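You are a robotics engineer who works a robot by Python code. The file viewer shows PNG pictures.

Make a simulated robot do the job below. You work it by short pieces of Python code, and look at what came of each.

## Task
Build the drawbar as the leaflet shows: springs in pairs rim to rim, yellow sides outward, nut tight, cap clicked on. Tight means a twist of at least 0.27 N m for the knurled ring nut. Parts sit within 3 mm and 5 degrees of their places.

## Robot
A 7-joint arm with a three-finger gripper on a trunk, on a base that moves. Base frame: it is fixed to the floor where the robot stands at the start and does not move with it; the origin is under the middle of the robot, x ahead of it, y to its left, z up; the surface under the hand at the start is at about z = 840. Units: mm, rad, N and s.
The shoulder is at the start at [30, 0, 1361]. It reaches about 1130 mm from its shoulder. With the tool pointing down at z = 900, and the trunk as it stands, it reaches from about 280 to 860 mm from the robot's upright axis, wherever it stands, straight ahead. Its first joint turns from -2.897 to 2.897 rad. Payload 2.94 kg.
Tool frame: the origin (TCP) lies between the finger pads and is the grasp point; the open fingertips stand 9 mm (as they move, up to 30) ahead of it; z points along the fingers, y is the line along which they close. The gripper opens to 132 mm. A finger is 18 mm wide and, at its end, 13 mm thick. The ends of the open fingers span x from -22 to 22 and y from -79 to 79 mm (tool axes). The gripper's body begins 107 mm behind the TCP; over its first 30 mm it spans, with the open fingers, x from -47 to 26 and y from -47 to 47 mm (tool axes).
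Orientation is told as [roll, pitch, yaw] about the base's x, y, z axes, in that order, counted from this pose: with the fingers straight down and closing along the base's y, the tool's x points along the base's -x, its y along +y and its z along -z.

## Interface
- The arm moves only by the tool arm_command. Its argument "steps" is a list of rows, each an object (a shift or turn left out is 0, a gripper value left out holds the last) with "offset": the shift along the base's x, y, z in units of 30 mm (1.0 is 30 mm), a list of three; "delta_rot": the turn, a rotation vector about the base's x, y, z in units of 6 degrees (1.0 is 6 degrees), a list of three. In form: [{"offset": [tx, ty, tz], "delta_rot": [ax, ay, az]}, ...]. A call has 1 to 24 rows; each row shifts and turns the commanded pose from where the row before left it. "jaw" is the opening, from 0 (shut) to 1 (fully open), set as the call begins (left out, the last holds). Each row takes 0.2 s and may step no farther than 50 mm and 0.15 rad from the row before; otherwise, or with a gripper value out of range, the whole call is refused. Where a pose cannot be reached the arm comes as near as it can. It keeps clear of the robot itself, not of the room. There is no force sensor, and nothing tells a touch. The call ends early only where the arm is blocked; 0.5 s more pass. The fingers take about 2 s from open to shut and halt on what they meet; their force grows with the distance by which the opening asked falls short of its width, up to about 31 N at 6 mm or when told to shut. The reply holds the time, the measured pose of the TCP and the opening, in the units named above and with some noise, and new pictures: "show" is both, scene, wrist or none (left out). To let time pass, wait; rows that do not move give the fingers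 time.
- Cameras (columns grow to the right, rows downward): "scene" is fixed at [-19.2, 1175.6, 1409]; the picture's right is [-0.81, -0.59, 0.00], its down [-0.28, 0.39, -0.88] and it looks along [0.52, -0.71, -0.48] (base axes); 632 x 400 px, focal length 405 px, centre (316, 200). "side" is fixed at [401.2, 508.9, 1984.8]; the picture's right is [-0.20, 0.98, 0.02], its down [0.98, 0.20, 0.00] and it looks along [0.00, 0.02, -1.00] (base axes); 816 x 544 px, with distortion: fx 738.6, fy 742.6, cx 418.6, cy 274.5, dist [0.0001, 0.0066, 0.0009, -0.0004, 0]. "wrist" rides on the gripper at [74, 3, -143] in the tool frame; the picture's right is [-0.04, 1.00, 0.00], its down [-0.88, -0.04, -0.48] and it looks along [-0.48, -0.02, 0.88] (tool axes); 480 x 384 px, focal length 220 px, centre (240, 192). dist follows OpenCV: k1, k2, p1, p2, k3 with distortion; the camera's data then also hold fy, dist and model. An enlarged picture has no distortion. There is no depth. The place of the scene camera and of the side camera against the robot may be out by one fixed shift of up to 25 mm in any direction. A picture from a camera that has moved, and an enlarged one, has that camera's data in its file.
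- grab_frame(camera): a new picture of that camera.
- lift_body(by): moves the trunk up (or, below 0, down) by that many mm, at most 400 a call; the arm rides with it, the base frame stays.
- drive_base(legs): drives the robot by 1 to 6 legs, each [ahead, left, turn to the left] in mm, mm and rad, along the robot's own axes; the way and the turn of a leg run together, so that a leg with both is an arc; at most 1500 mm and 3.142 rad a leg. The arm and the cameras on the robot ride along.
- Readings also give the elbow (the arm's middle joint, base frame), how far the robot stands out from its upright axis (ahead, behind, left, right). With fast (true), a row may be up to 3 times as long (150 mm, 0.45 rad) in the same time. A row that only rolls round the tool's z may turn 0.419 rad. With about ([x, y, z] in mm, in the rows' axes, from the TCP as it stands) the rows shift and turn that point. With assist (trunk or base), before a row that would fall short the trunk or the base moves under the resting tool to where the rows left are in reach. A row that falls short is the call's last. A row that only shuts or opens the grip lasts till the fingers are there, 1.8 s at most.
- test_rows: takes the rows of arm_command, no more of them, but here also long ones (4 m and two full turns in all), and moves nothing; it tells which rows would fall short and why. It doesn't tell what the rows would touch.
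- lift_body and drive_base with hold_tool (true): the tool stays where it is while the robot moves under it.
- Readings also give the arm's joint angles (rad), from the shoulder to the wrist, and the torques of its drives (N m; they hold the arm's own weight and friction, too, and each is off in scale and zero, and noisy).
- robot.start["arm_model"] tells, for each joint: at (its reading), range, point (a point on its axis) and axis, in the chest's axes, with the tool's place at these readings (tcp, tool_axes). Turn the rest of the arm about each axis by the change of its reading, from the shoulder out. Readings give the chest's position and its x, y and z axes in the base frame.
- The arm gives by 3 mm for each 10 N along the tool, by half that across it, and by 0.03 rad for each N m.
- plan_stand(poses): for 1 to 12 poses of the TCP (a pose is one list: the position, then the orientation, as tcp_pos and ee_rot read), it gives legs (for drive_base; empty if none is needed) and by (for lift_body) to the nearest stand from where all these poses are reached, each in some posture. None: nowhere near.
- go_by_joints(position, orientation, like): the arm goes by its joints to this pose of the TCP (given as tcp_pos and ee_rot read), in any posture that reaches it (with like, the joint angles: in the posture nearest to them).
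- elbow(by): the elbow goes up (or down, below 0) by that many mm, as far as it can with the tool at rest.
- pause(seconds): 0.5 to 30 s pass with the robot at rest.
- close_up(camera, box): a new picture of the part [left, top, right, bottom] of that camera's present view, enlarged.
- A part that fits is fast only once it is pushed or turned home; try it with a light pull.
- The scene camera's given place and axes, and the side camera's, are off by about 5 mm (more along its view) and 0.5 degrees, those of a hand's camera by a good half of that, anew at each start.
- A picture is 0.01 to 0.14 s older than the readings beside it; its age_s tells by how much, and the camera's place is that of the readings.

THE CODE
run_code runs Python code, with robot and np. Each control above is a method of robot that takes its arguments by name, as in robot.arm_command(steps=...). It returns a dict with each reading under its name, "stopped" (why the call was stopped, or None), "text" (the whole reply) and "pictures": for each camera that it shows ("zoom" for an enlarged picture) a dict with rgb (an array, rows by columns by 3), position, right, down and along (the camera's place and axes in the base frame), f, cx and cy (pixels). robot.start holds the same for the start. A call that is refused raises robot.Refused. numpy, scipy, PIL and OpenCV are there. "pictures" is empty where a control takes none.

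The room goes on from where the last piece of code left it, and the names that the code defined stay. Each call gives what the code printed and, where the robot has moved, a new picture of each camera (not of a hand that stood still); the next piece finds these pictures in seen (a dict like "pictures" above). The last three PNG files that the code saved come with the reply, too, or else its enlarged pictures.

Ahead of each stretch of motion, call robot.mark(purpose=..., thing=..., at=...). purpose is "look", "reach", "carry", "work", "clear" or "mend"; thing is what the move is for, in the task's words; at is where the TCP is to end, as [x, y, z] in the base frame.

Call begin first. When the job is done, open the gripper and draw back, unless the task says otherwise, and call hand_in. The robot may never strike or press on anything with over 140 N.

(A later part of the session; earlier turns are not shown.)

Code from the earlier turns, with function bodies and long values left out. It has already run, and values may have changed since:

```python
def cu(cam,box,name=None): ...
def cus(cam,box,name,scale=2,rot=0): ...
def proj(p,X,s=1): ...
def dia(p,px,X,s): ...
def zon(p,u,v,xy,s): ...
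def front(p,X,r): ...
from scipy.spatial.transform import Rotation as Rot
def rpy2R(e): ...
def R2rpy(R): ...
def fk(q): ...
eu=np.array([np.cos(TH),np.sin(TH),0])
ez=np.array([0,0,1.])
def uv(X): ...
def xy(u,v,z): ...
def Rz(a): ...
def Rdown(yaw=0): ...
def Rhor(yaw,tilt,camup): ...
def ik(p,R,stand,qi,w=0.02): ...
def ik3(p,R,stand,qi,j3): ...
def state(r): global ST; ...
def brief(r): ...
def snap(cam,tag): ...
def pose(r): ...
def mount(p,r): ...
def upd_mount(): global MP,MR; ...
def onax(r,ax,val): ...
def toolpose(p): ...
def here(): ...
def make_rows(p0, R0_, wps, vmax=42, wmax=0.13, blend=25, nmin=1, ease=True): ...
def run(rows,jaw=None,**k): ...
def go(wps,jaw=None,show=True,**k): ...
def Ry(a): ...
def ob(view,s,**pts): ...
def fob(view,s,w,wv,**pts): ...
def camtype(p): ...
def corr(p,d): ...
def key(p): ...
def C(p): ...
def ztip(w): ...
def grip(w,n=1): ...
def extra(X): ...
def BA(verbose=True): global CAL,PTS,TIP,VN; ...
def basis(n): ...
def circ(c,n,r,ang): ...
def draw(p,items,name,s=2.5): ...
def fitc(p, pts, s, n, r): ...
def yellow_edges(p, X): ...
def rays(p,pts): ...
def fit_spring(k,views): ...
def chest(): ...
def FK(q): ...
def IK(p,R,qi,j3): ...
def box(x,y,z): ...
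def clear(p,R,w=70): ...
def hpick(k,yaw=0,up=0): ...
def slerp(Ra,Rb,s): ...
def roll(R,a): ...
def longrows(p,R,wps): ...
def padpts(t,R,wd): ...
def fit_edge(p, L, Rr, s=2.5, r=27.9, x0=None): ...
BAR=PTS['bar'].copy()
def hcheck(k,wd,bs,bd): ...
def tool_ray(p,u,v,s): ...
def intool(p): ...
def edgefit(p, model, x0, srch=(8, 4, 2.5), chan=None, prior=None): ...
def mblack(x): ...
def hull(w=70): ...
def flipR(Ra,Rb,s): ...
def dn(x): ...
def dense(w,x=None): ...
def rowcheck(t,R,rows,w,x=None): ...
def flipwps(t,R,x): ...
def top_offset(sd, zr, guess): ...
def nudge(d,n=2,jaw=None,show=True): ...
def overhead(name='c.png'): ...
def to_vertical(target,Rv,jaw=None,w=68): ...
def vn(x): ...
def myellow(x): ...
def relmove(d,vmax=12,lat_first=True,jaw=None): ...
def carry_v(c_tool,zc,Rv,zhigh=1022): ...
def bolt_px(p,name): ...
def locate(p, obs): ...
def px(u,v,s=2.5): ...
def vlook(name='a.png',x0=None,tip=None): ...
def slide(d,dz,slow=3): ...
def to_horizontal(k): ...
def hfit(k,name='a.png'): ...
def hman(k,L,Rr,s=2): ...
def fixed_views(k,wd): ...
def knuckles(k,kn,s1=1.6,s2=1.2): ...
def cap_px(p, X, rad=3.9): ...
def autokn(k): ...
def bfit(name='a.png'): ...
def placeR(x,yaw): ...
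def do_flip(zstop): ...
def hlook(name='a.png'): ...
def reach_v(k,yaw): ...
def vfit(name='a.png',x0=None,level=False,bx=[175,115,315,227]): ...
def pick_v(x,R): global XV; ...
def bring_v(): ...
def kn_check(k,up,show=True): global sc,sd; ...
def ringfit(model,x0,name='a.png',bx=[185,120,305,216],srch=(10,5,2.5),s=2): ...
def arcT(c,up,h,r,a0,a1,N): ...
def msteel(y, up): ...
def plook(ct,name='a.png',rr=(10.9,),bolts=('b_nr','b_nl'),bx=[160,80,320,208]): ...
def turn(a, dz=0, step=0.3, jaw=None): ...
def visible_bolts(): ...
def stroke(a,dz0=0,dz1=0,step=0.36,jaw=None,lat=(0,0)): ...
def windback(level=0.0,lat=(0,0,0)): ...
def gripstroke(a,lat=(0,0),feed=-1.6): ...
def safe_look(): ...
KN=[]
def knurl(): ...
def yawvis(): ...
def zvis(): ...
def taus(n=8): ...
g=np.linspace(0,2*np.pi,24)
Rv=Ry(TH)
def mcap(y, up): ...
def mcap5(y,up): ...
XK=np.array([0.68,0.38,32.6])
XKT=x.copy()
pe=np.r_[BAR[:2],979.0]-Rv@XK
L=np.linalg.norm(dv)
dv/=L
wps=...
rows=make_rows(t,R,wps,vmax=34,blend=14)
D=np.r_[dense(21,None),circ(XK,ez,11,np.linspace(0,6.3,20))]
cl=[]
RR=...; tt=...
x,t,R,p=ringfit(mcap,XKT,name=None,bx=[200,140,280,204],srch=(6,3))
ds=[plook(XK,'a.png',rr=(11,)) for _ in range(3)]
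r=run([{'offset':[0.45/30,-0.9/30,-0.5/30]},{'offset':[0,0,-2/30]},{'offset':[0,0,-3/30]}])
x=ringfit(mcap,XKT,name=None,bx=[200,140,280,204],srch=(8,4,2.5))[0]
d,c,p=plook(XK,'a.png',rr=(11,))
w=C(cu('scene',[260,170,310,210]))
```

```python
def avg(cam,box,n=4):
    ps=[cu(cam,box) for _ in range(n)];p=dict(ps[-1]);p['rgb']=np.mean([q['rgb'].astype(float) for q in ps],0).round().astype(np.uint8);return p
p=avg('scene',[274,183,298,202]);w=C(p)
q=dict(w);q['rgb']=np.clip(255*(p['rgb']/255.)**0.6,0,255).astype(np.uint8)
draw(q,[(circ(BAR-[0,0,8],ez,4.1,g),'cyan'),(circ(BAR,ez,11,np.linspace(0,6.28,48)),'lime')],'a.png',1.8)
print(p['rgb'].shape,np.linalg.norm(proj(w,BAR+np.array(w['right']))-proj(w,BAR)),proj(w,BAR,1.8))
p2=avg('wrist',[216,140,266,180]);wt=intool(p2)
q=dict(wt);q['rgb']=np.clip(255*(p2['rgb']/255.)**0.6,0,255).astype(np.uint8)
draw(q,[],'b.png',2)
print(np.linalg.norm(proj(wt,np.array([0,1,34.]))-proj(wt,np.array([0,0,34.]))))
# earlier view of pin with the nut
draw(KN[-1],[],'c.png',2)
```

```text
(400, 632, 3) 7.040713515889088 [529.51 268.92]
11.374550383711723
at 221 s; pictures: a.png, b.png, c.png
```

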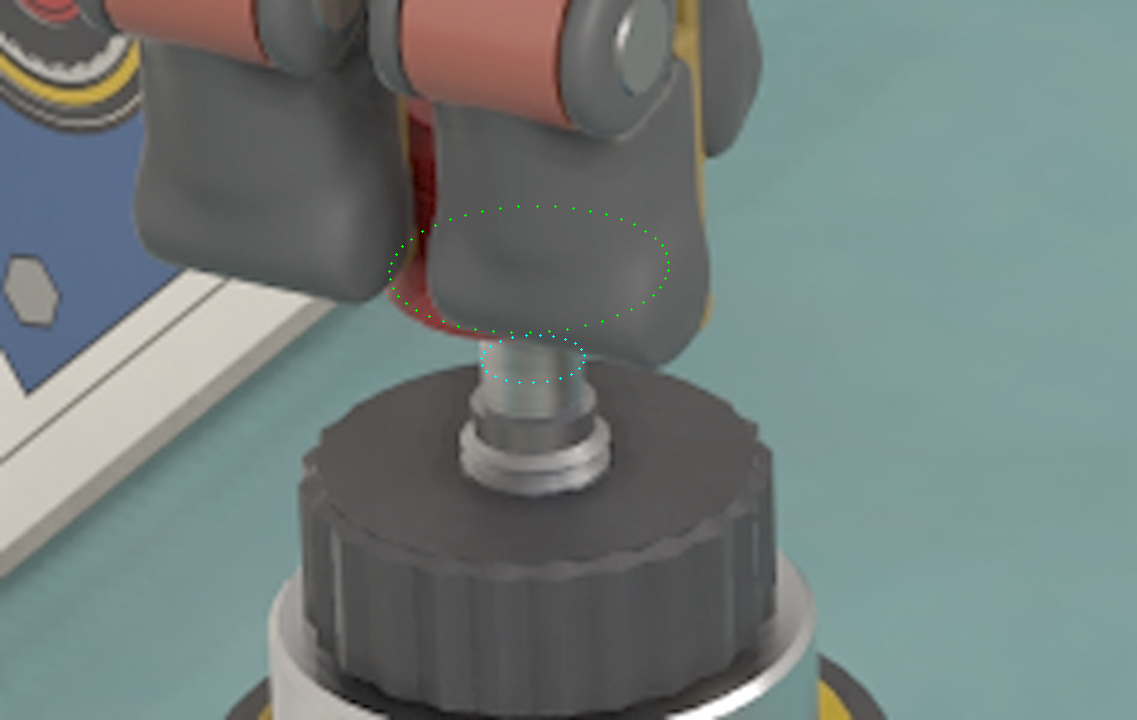

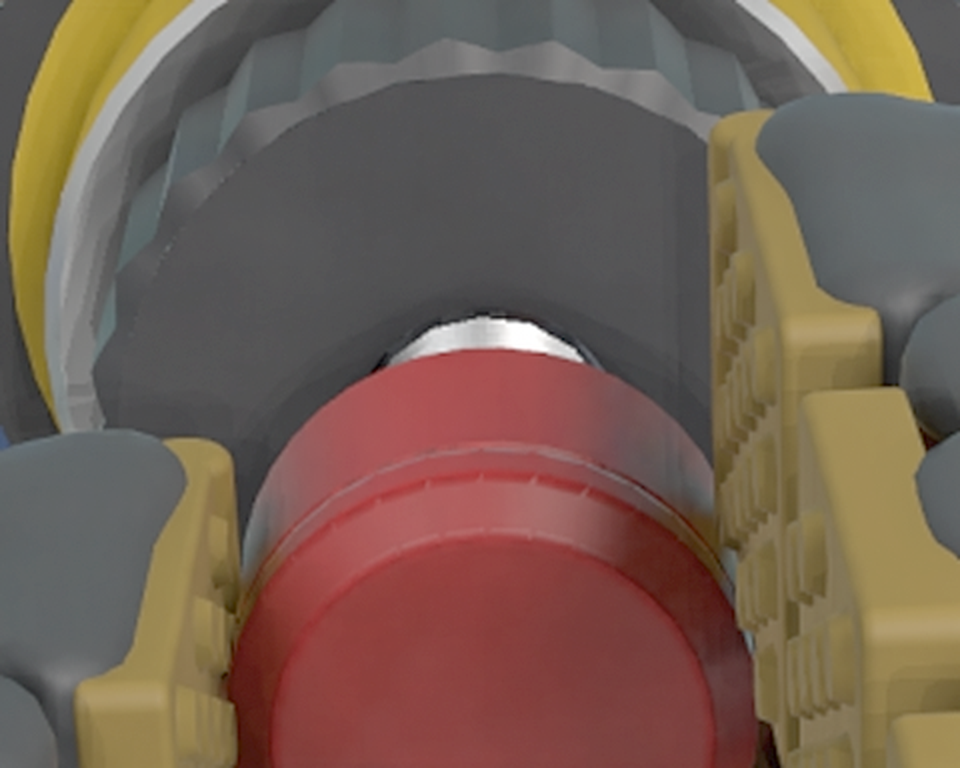

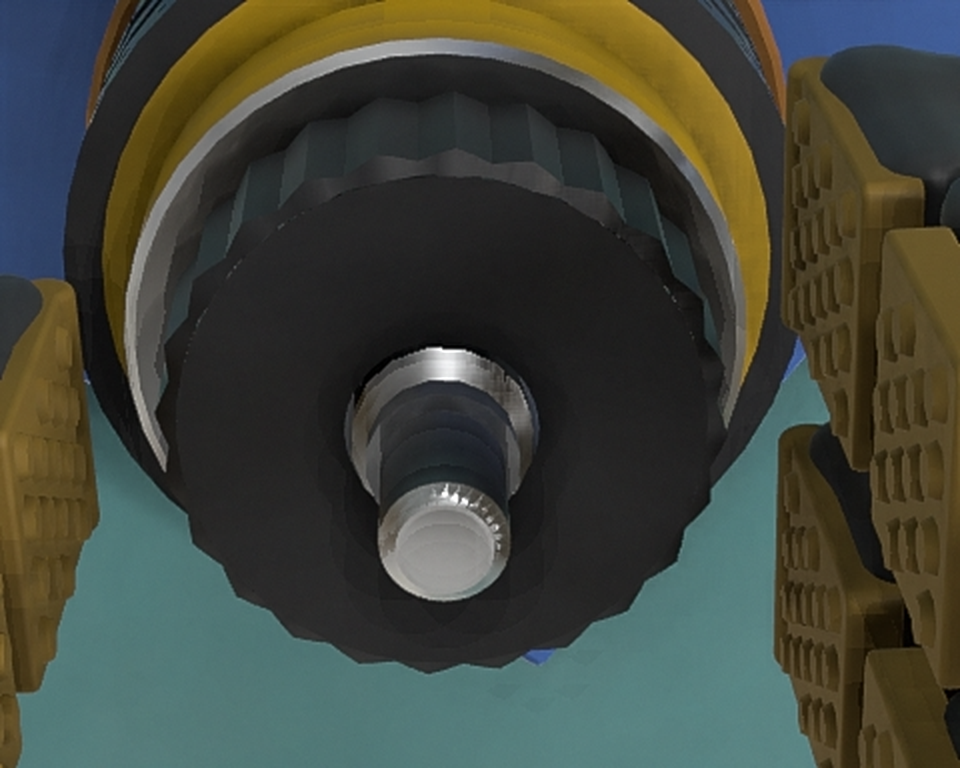

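```python
def capcheck(draw_=True):
    x=ringfit(mcap,XKT,name=None,bx=[200,140,280,204],srch=(10,5,2.5))[0]
    d,c,p=plook(XK,None)
    if draw_:
        p=avg('scene',[274,183,298,202],2);w=C(p);q=dict(w);q['rgb']=np.clip(255*(p['rgb']/255.)**0.6,0,255).astype(np.uint8)
        draw(q,[(circ(BAR-[0,0,12],ez,11,np.linspace(0,6.28,48)),'cyan'),(circ(BAR,ez,11,np.linspace(0,6.28,48)),'lime')],'a.png',1.8)
        cus('wrist',[200,140,280,204],'b.png',2)
    return x,d,c
nudge(np.r_[-0.4*eu[:2],-7],n=3)
capcheck();
```

```text
t 221.5 tcp [517.7, 539.7, 996.1] uv [616.48 423.37 996.1 ] rot [-0.001, -0.001, 0.197] w 21.1 stopped None
  q [-0.417, 0.154, 0.522, 1.335, 0.0, 1.126, 0.225] tau [-2.41, -21.43, -20.21, -6.33, -0.04, -1.09, 0.15]
in tool [ 0.47  0.35 17.6 ] 0.28 49 world [516.36 539.44 979.56]
part [516.87 539.86 964.7 ] need [0.42 0.19] tip px(2x) [489.99 565.63] res [-0.01 -0.14  0.03  0.18] up in tool [   -0.7     -0.84 -1000.  ]
at 222 s; pictures: scene, wrist, side, a.png, b.png
```

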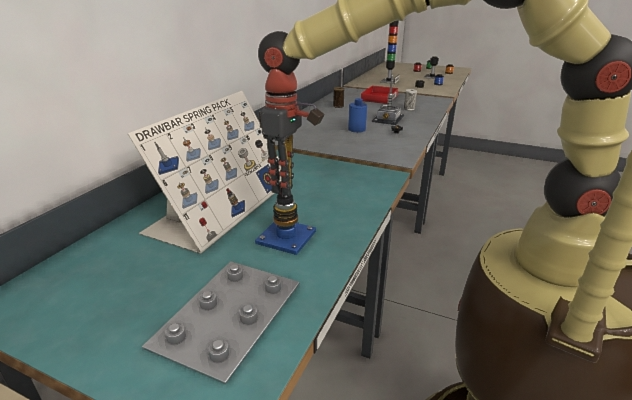

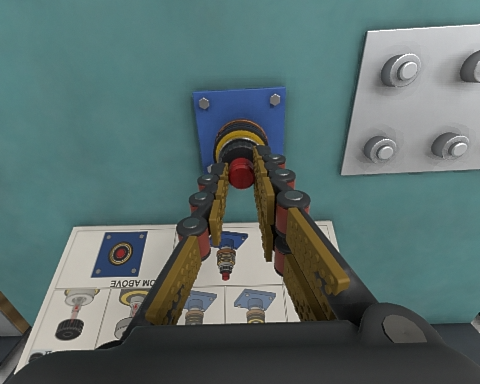

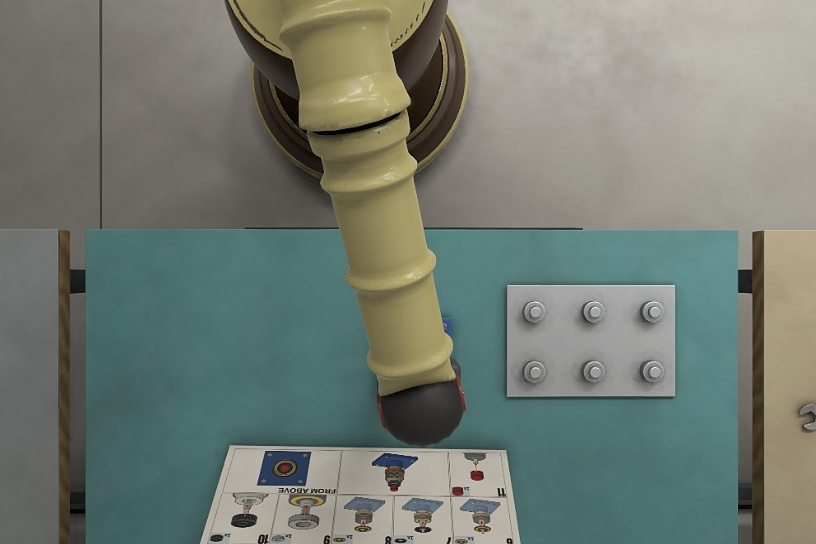

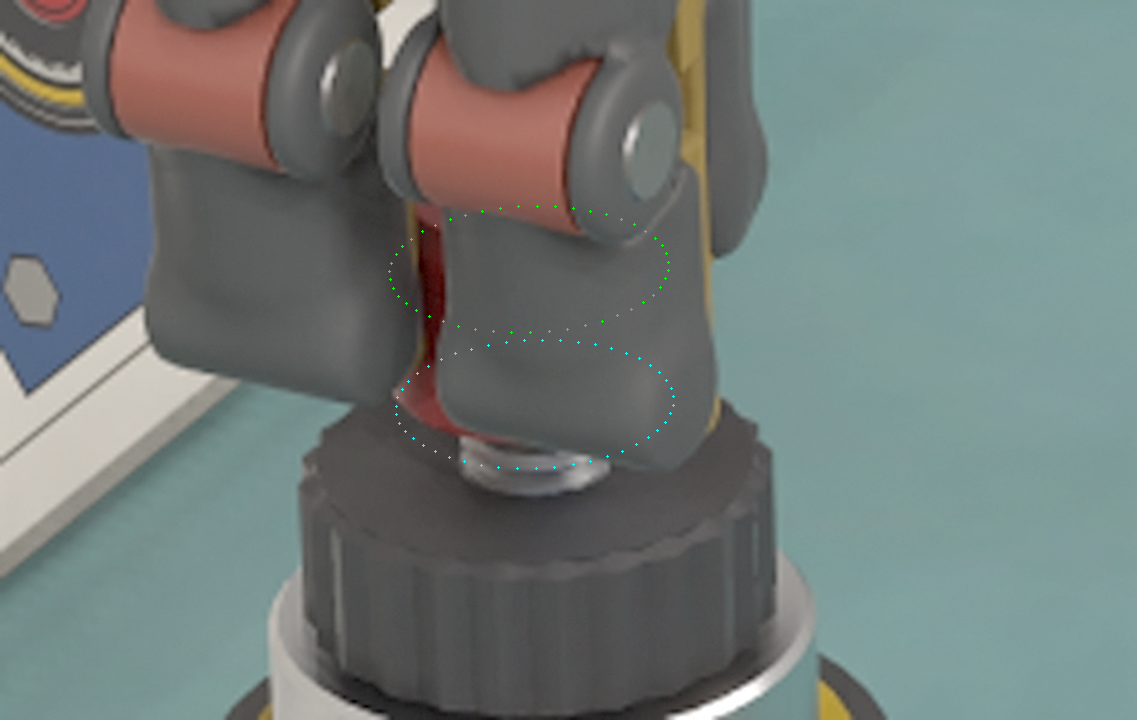

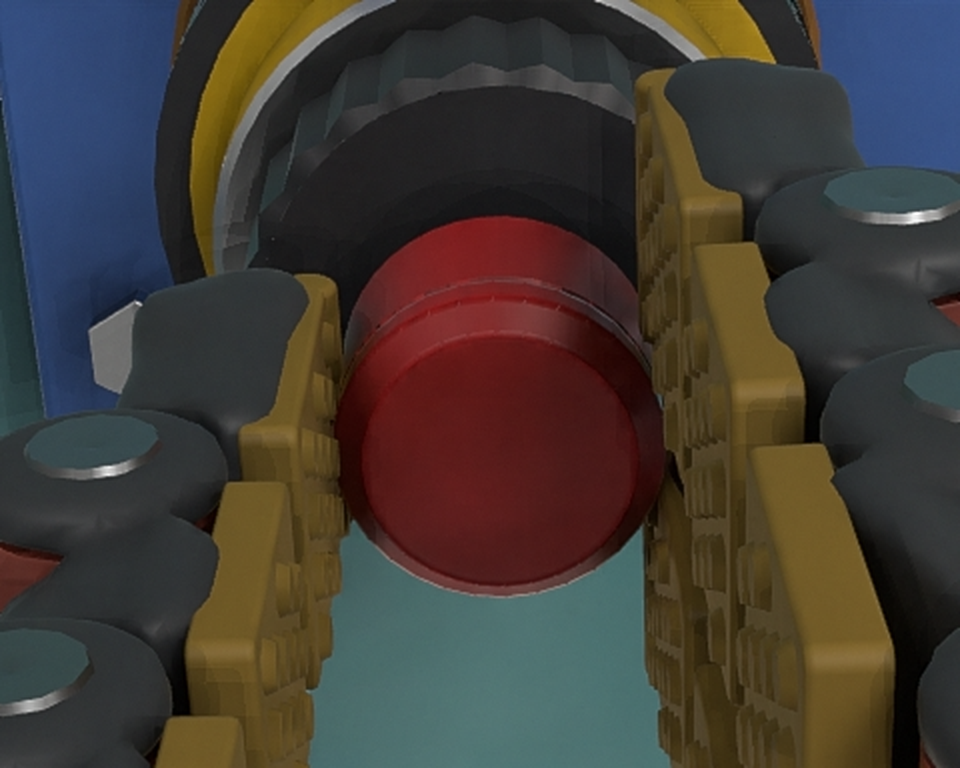

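```python
nudge(np.r_[-0.3*eu[:2],-9],n=3)
capcheck();
```

```text
t 222.3 tcp [517.3, 539.2, 994.9] uv [615.98 422.96 994.9 ] rot [-0.002, -0.004, 0.198] w 21.1 stopped None
  q [-0.419, 0.159, 0.524, 1.332, -0.002, 1.122, 0.227] tau [-0.93, -13.24, -14.27, -3.47, -0.39, -1.83, 0.14]
in tool [ 0.37  0.35 17.74] 0.22 49 world [516.94 541.85 977.04]
part [516.6  539.99 962.87] need [0.69 0.07] tip px(2x) [488.79 573.13] res [-0.19  0.09  0.09 -0.09] up in tool [  -4.5    -2.24 -999.99]
at 222 s; pictures: scene, wrist, side, a.png, b.png
```

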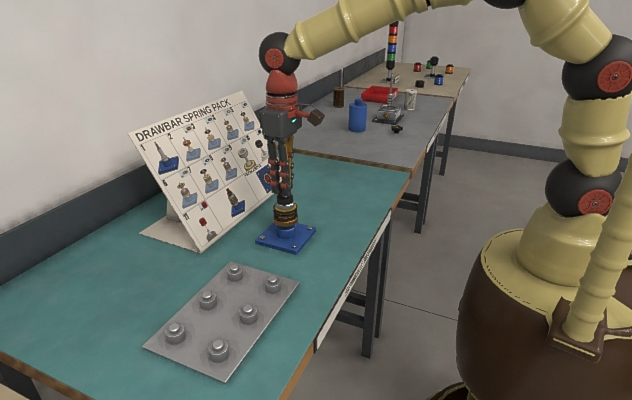

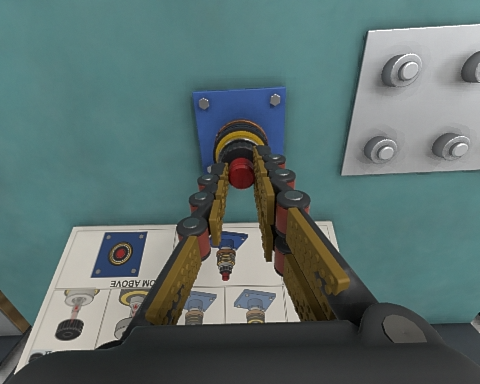

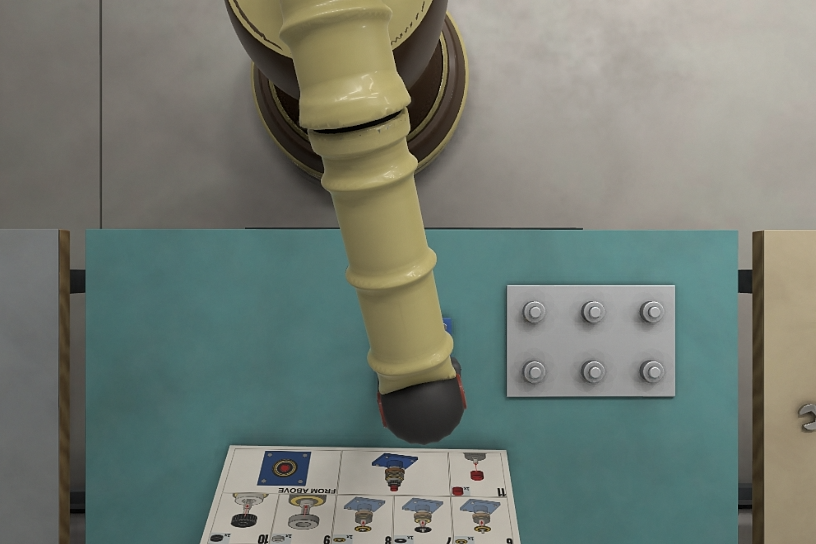

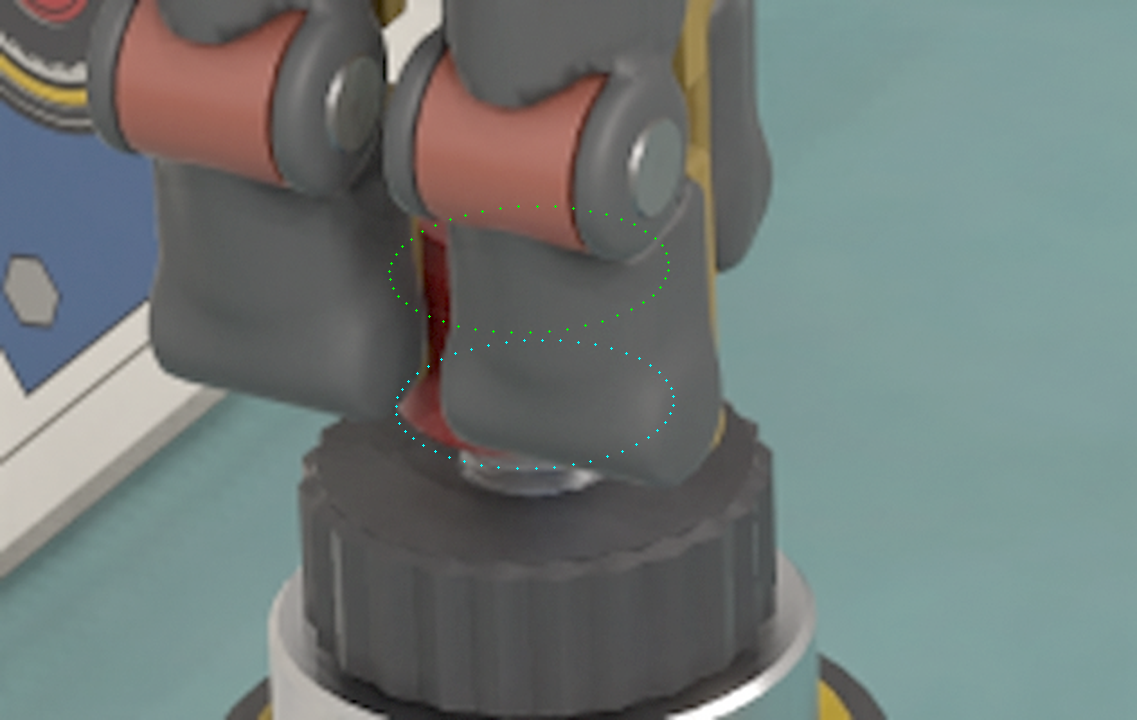

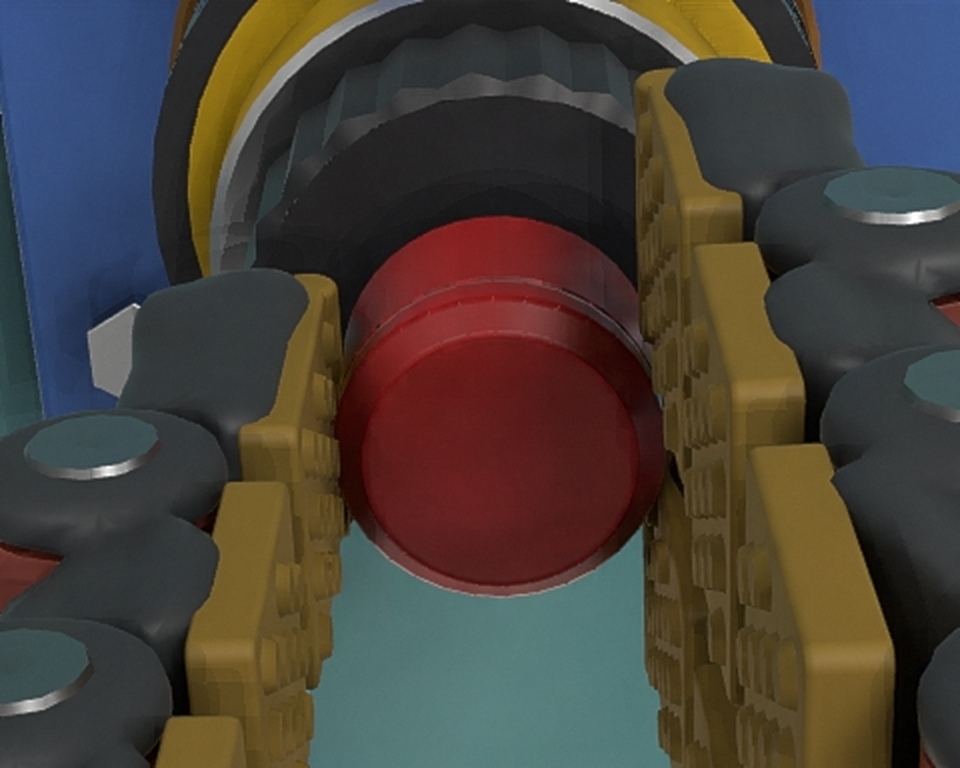

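```python
nudge([0,0,-6],n=3)
capcheck();
```

```text
t 223.3 tcp [516.4, 540.4, 992.6] uv [615.35 424.32 992.6 ] rot [-0.002, -0.004, 0.2] w 21.1 stopped None
  q [-0.421, 0.15, 0.555, 1.309, -0.003, 1.124, 0.227] tau [-2.71, -9.99, -9.57, -1.53, 0.38, -2.36, 0.2]
in tool [ 0.7   0.34 15.67] 0.18 49 world [516.45 540.28 975.42]
part [516.96 540.17 960.69] need [ 0.32 -0.12] tip px(2x) [487.92 577.31] res [-0.44 -0.08  0.42  0.16] up in tool [  -5.02   -2.94 -999.98]
at 223 s; pictures: scene, wrist, side, a.png, b.png
```

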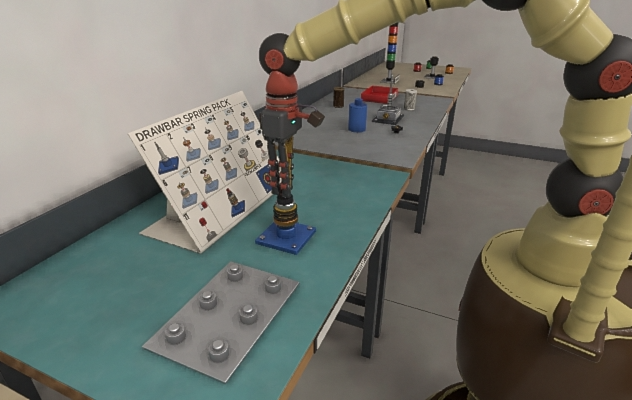

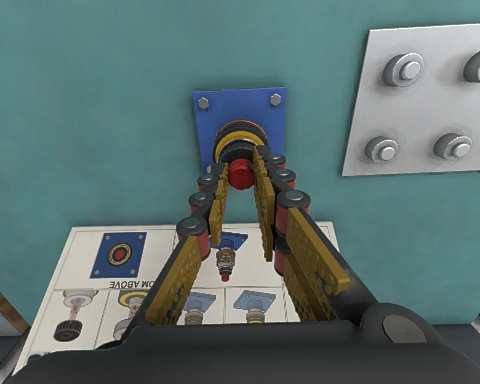

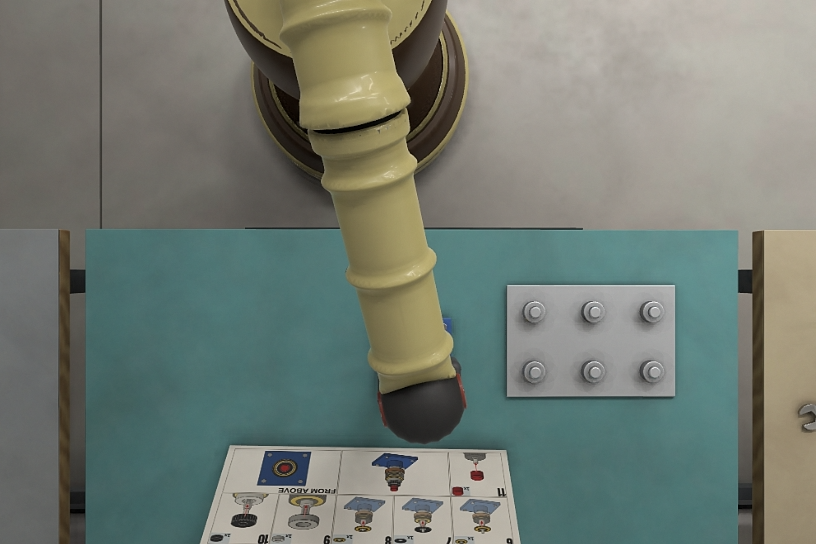

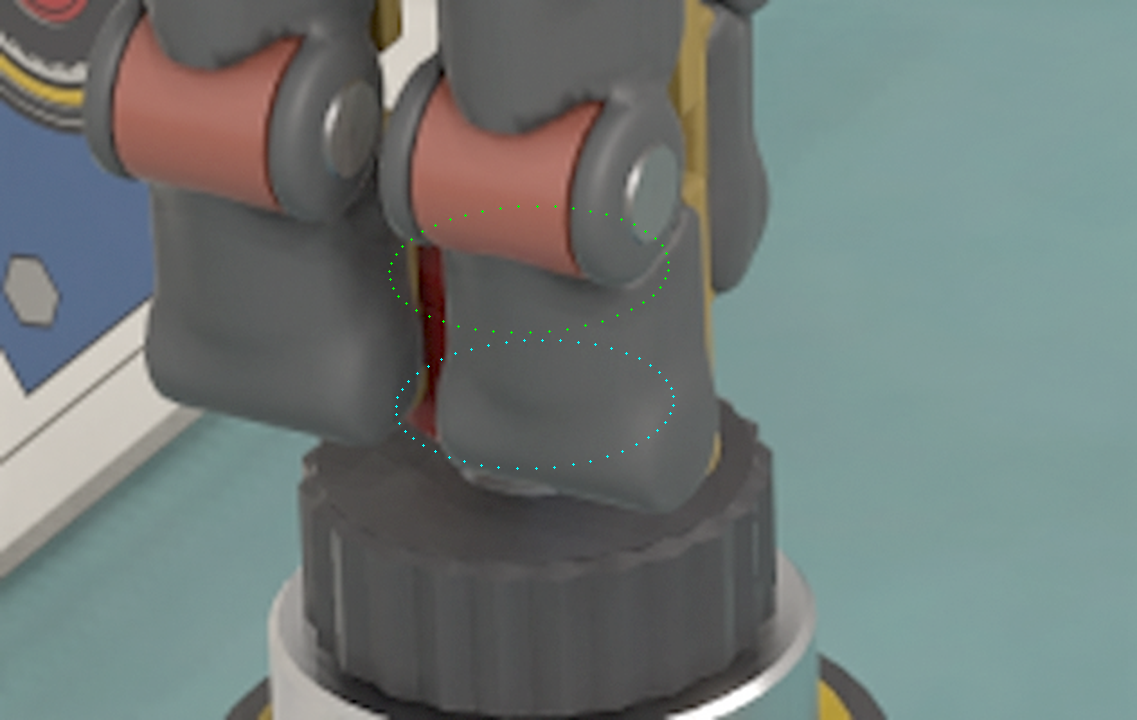

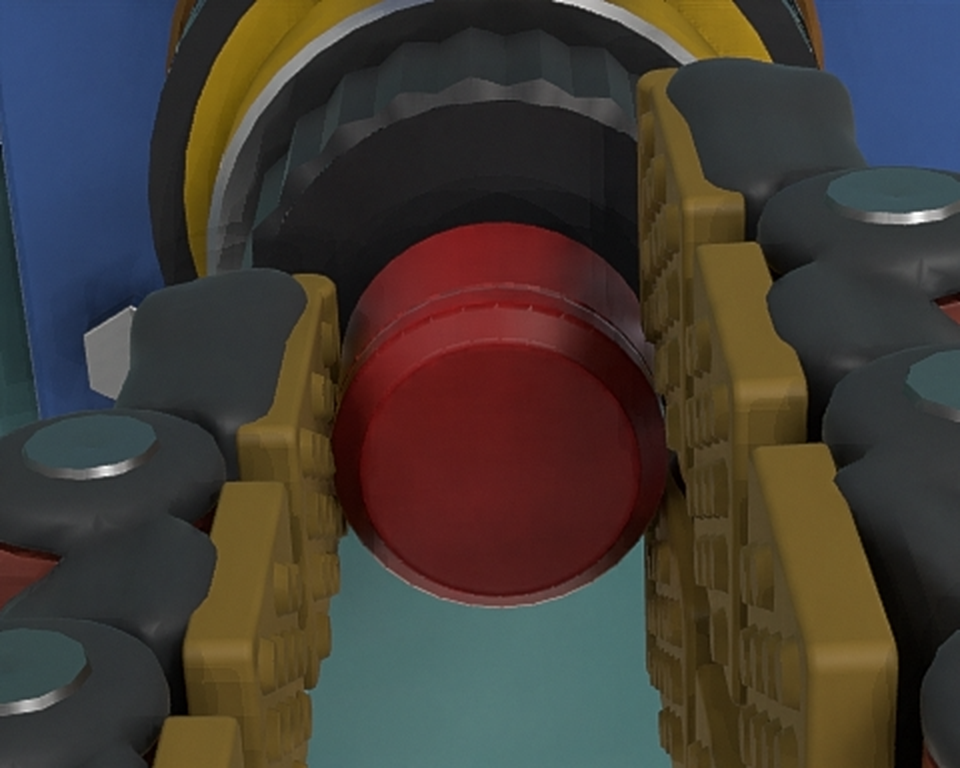

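```python
robot.mark(purpose='work',thing='cap',at=[517.0,540.2,993.0])
nudge([0,0,18],n=4)
capcheck();T=taus(3)
```

```text
t 224.4 tcp [516.5, 540.4, 992.4] uv [615.45 424.3  992.4 ] rot [-0.002, -0.002, 0.198] w 21.1 stopped None
  q [-0.421, 0.136, 0.555, 1.319, -0.003, 1.126, 0.227] tau [-1.75, -29.48, -27.56, -9.22, 0.31, -0.34, 0.15]
in tool [ 0.79  0.35 15.32] 0.16 49 world [517.05 540.75 976.82]
part [517.02 540.08 960.66] need [ 0.27 -0.03] tip px(2x) [488.5  576.73] res [-0.26 -0.27  0.22  0.28] up in tool [   0.11   -4.28 -999.99]
J7 [0.12 0.12 0.06] mean [ -2.1  -24.68 -23.07  -6.95   0.2   -0.11   0.1 ]
at 226 s; pictures: scene, wrist, side, a.png, b.png
```

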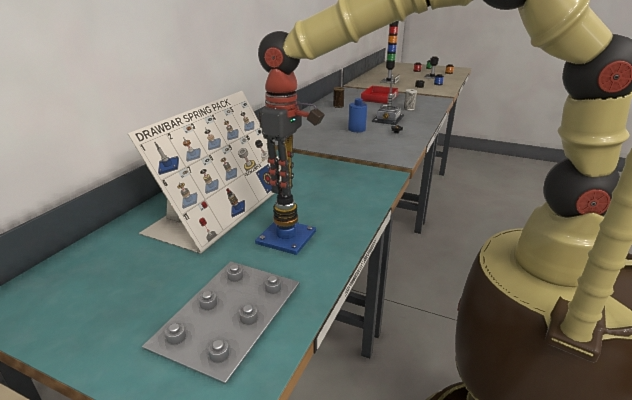

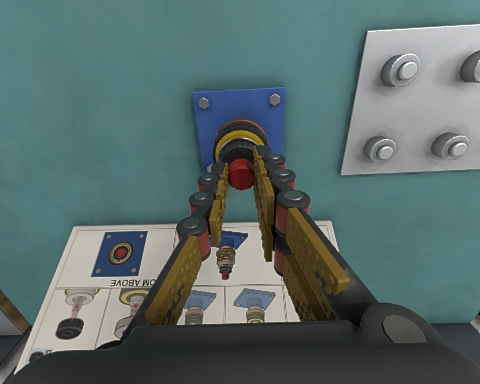

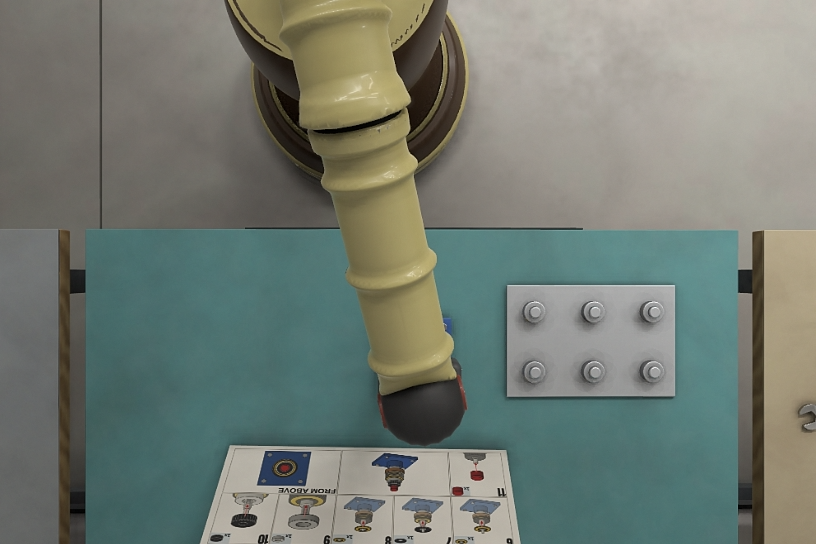

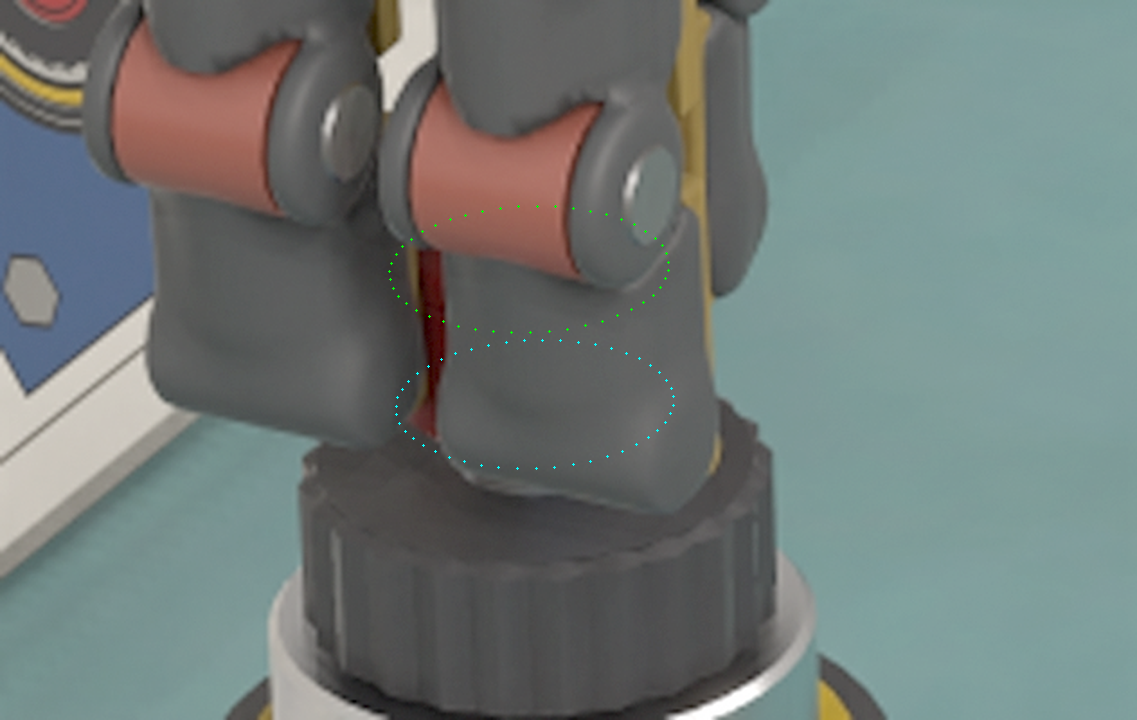

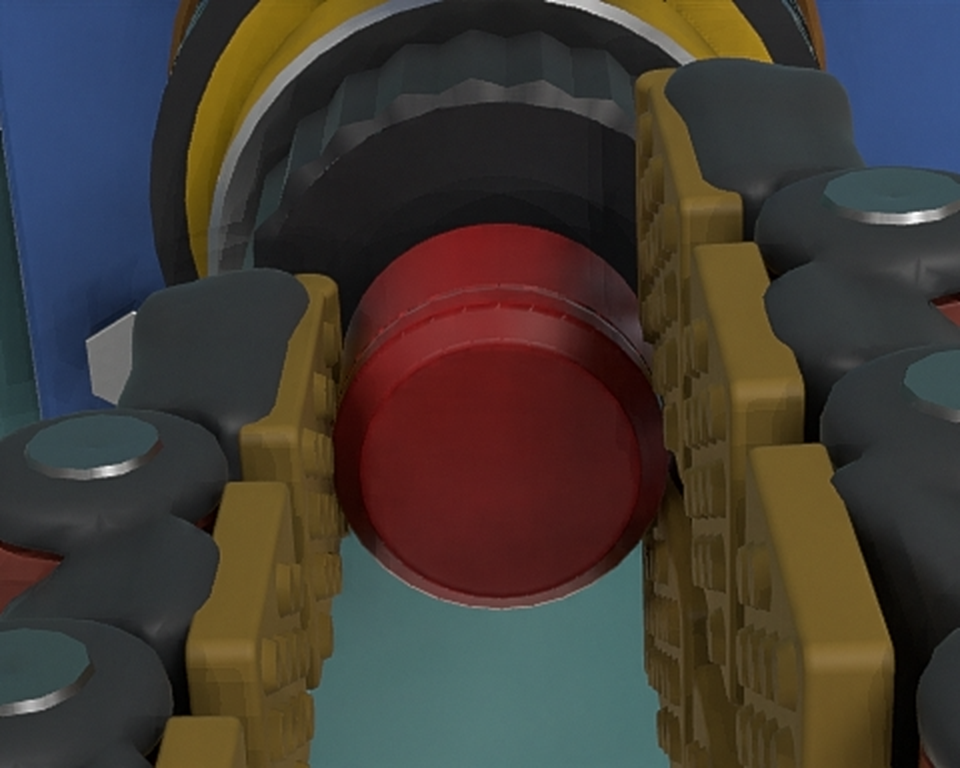

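```python
print(T);print(ST['text'])
capcheck();
```

```text
[[ -1.84 -23.49 -22.64  -6.99   0.24   0.17   0.12]
 [ -2.44 -25.78 -23.41  -6.92   0.18  -0.26   0.12]
 [ -2.01 -24.77 -23.15  -6.95   0.19  -0.25   0.06]]
time_s: 225.9
tcp_pos: [515.5, 540.5, 996.3]
ee_rot: [-0.001, 0.0, 0.197]
gripper_width: 21.1
joint angles: [-0.419, 0.136, 0.552, 1.318, -0.002, 1.131, 0.229]
joint torques: [-2.01, -24.77, -23.15, -6.95, 0.19, -0.25, 0.06]
elbow: [153.0, 375.3, 1404.3]
trunk travel left (down, up): [-100.0, 440.0]
robot x, y, heading: [-59.1, 292.5, 0.0]
stands out: [639.0, 270.0, 303.0, 270.0]
chest position: [-57.3, 294.1, 1034.0]
chest axes: [[1.0, 0.0056, -0.0043], [-0.0056, 1.0, -0.0026], [0.0043, 0.0026, 1.0]]
in tool [ 0.76  0.37 15.38] 0.22 48 world [515.6  541.16 980.27]
part [516.77 540.34 964.81] need [ 0.51 -0.28] tip px(2x) [486.33 565.49] res [-0.35  0.18  0.3  -0.08] up in tool [   -2.07    -2.21 -1000.  ]
at 226 s; pictures: a.png, b.png
```

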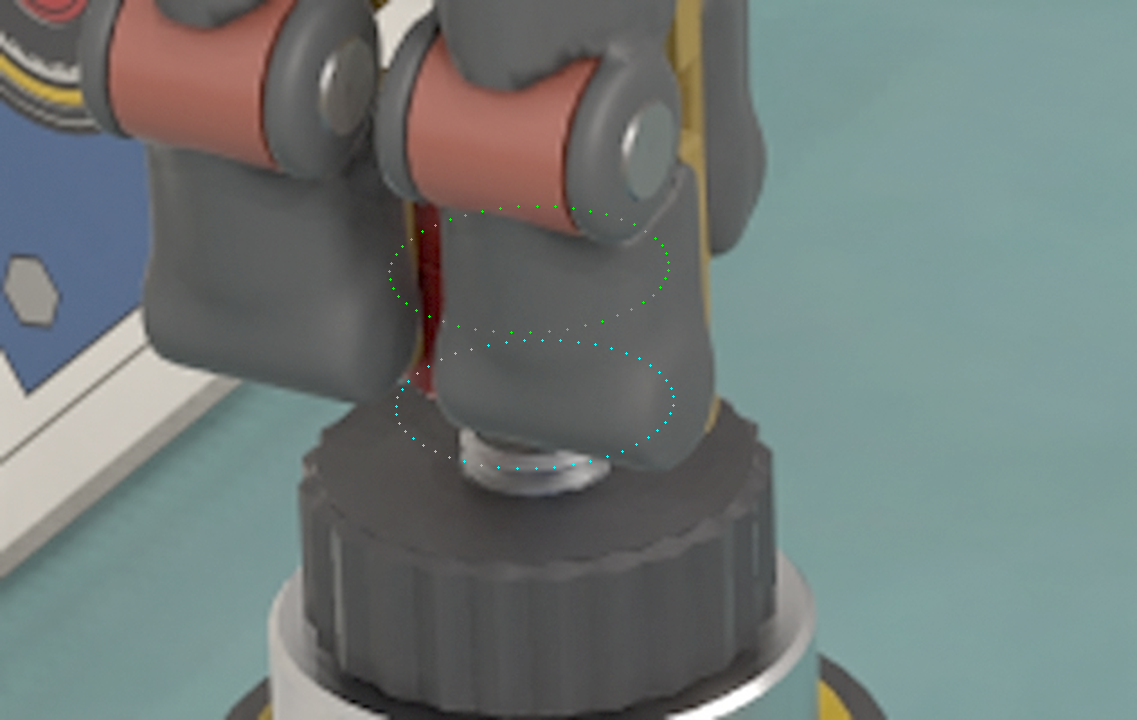

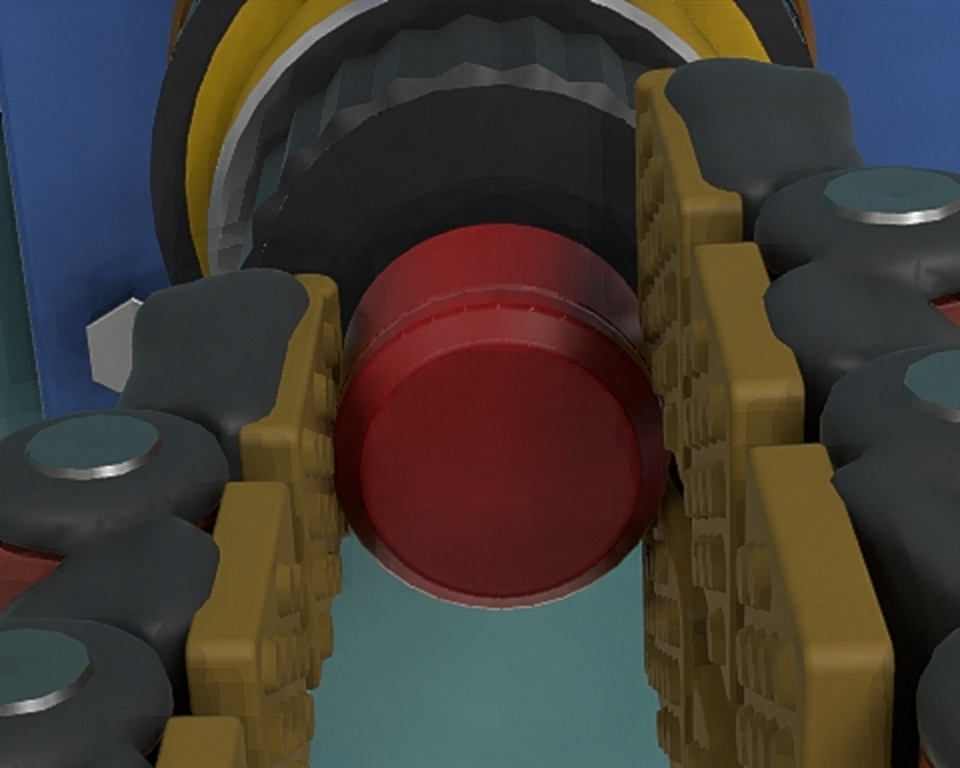

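```python
robot.mark(purpose='mend',thing='cap',at=[517.0,540.2,1004.0])
r=run([{'offset':[0,0,a/30]} for a in (4,9,6,0,-5,-5,-1.5)]);brief(r)
x,d,c=capcheck()
```

```text
t 227.8 tcp [516.0, 538.2, 1002.8] uv [ 614.51  422.25 1002.8 ] rot [-0.001, 0.0, 0.197] w 21.1 stopped None
  q [-0.419, 0.131, 0.545, 1.316, -0.002, 1.143, 0.227] tau [-1.65, -23.67, -23.36, -7.0, 0.17, -0.17, 0.06]
in tool [ 0.79  0.36 15.32] 0.25 48 world [517.2  539.36 988.14]
part [516.   539.42 972.16] need [1.29 0.63] tip px(2x) [491.64 549.99] res [-0.32 -0.16  0.33  0.13] up in tool [   -1.08    -2.65 -1000.  ]
at 228 s; pictures: scene, wrist, side, a.png, b.png
```

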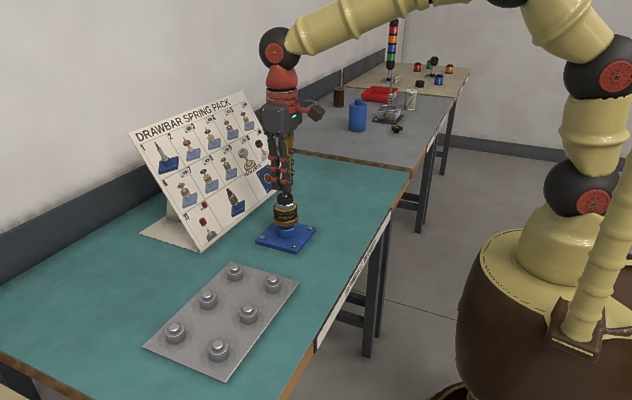

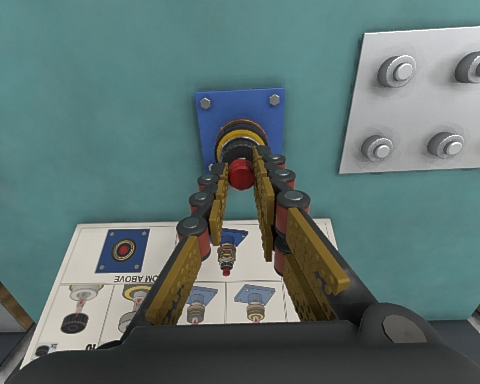

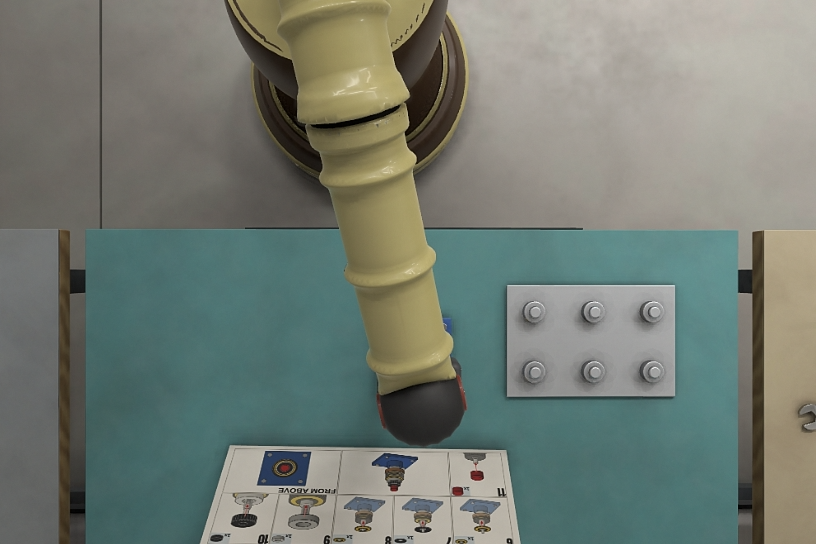

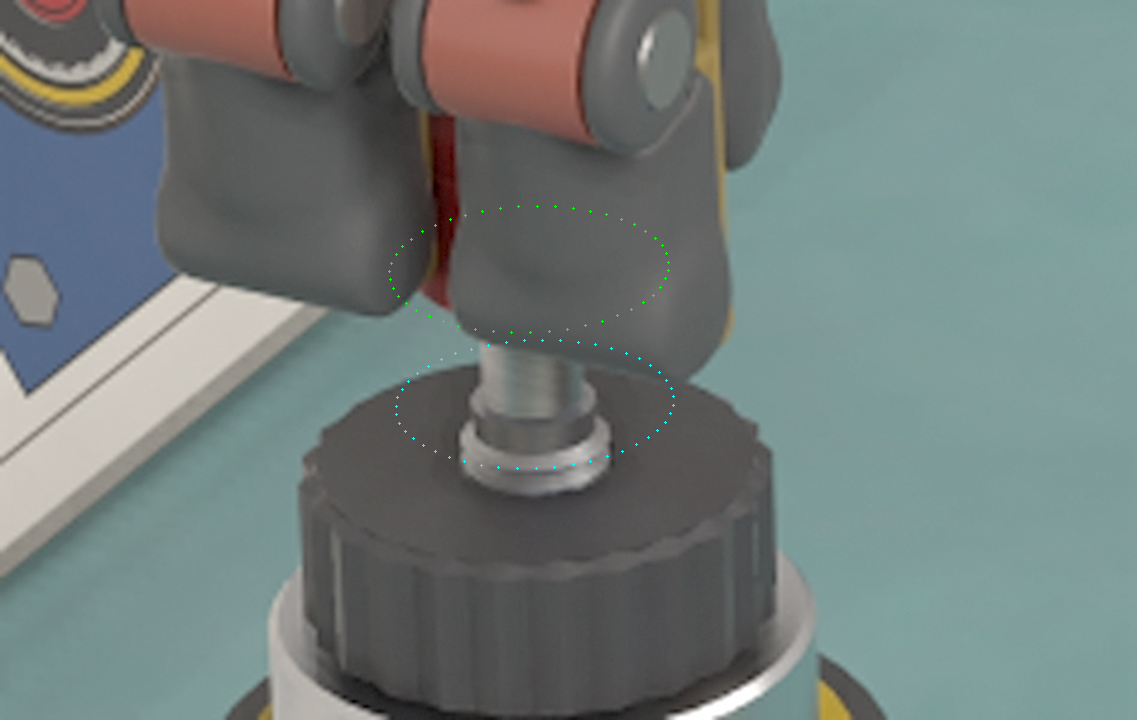

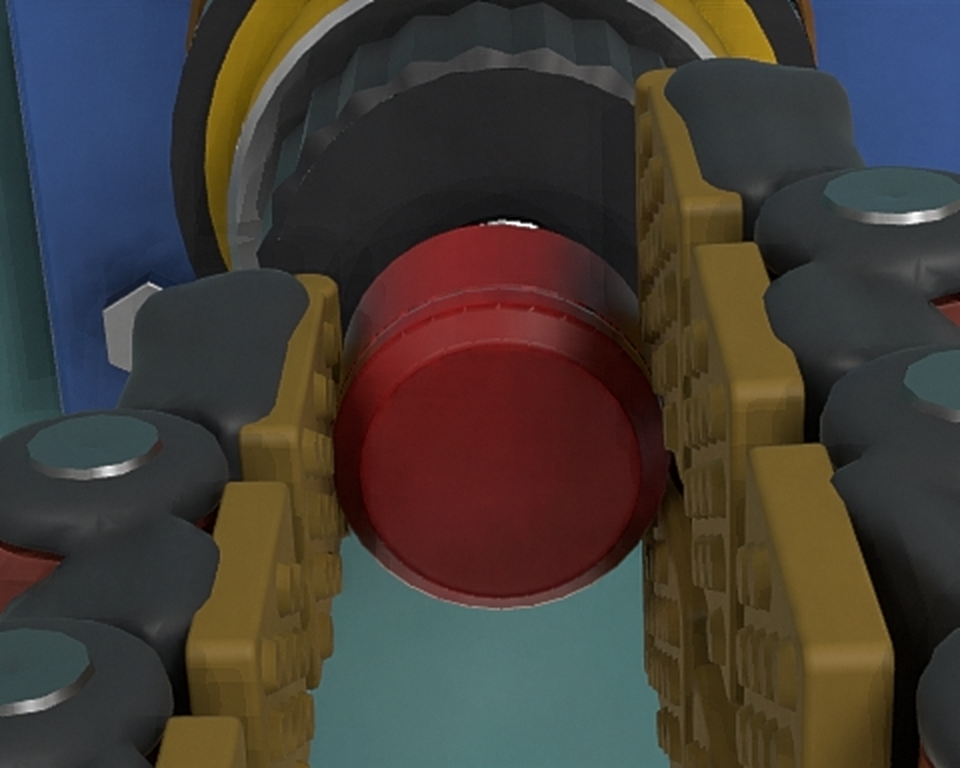

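```python
robot.mark(purpose='work',thing='cap',at=[517.0,540.2,992.5])
r=run([{'offset':[0.8/30,0.55/30,-0.3/30]},{'offset':[0,0,-2.7/30]},{'offset':[0,0,-4/30]}]);brief(r)
x,d,c=capcheck()
```

```text
t 228.8 tcp [517.5, 539.8, 996.3] uv [616.3  423.51 996.3 ] rot [-0.002, 0.0, 0.197] w 21.1 stopped None
  q [-0.421, 0.14, 0.548, 1.314, -0.003, 1.133, 0.229] tau [-2.46, -24.66, -23.1, -7.25, 0.38, -0.82, 0.15]
in tool [ 0.77  0.35 15.34] 0.21 48 world [518.36 540.93 980.88]
part [517.23 540.39 964.69] need [ 0.06 -0.34] tip px(2x) [486.35 562.67] res [-0.28 -0.34  0.26  0.3 ] up in tool [  -0.57   -3.97 -999.99]
at 229 s; pictures: scene, wrist, side, a.png, b.png
```

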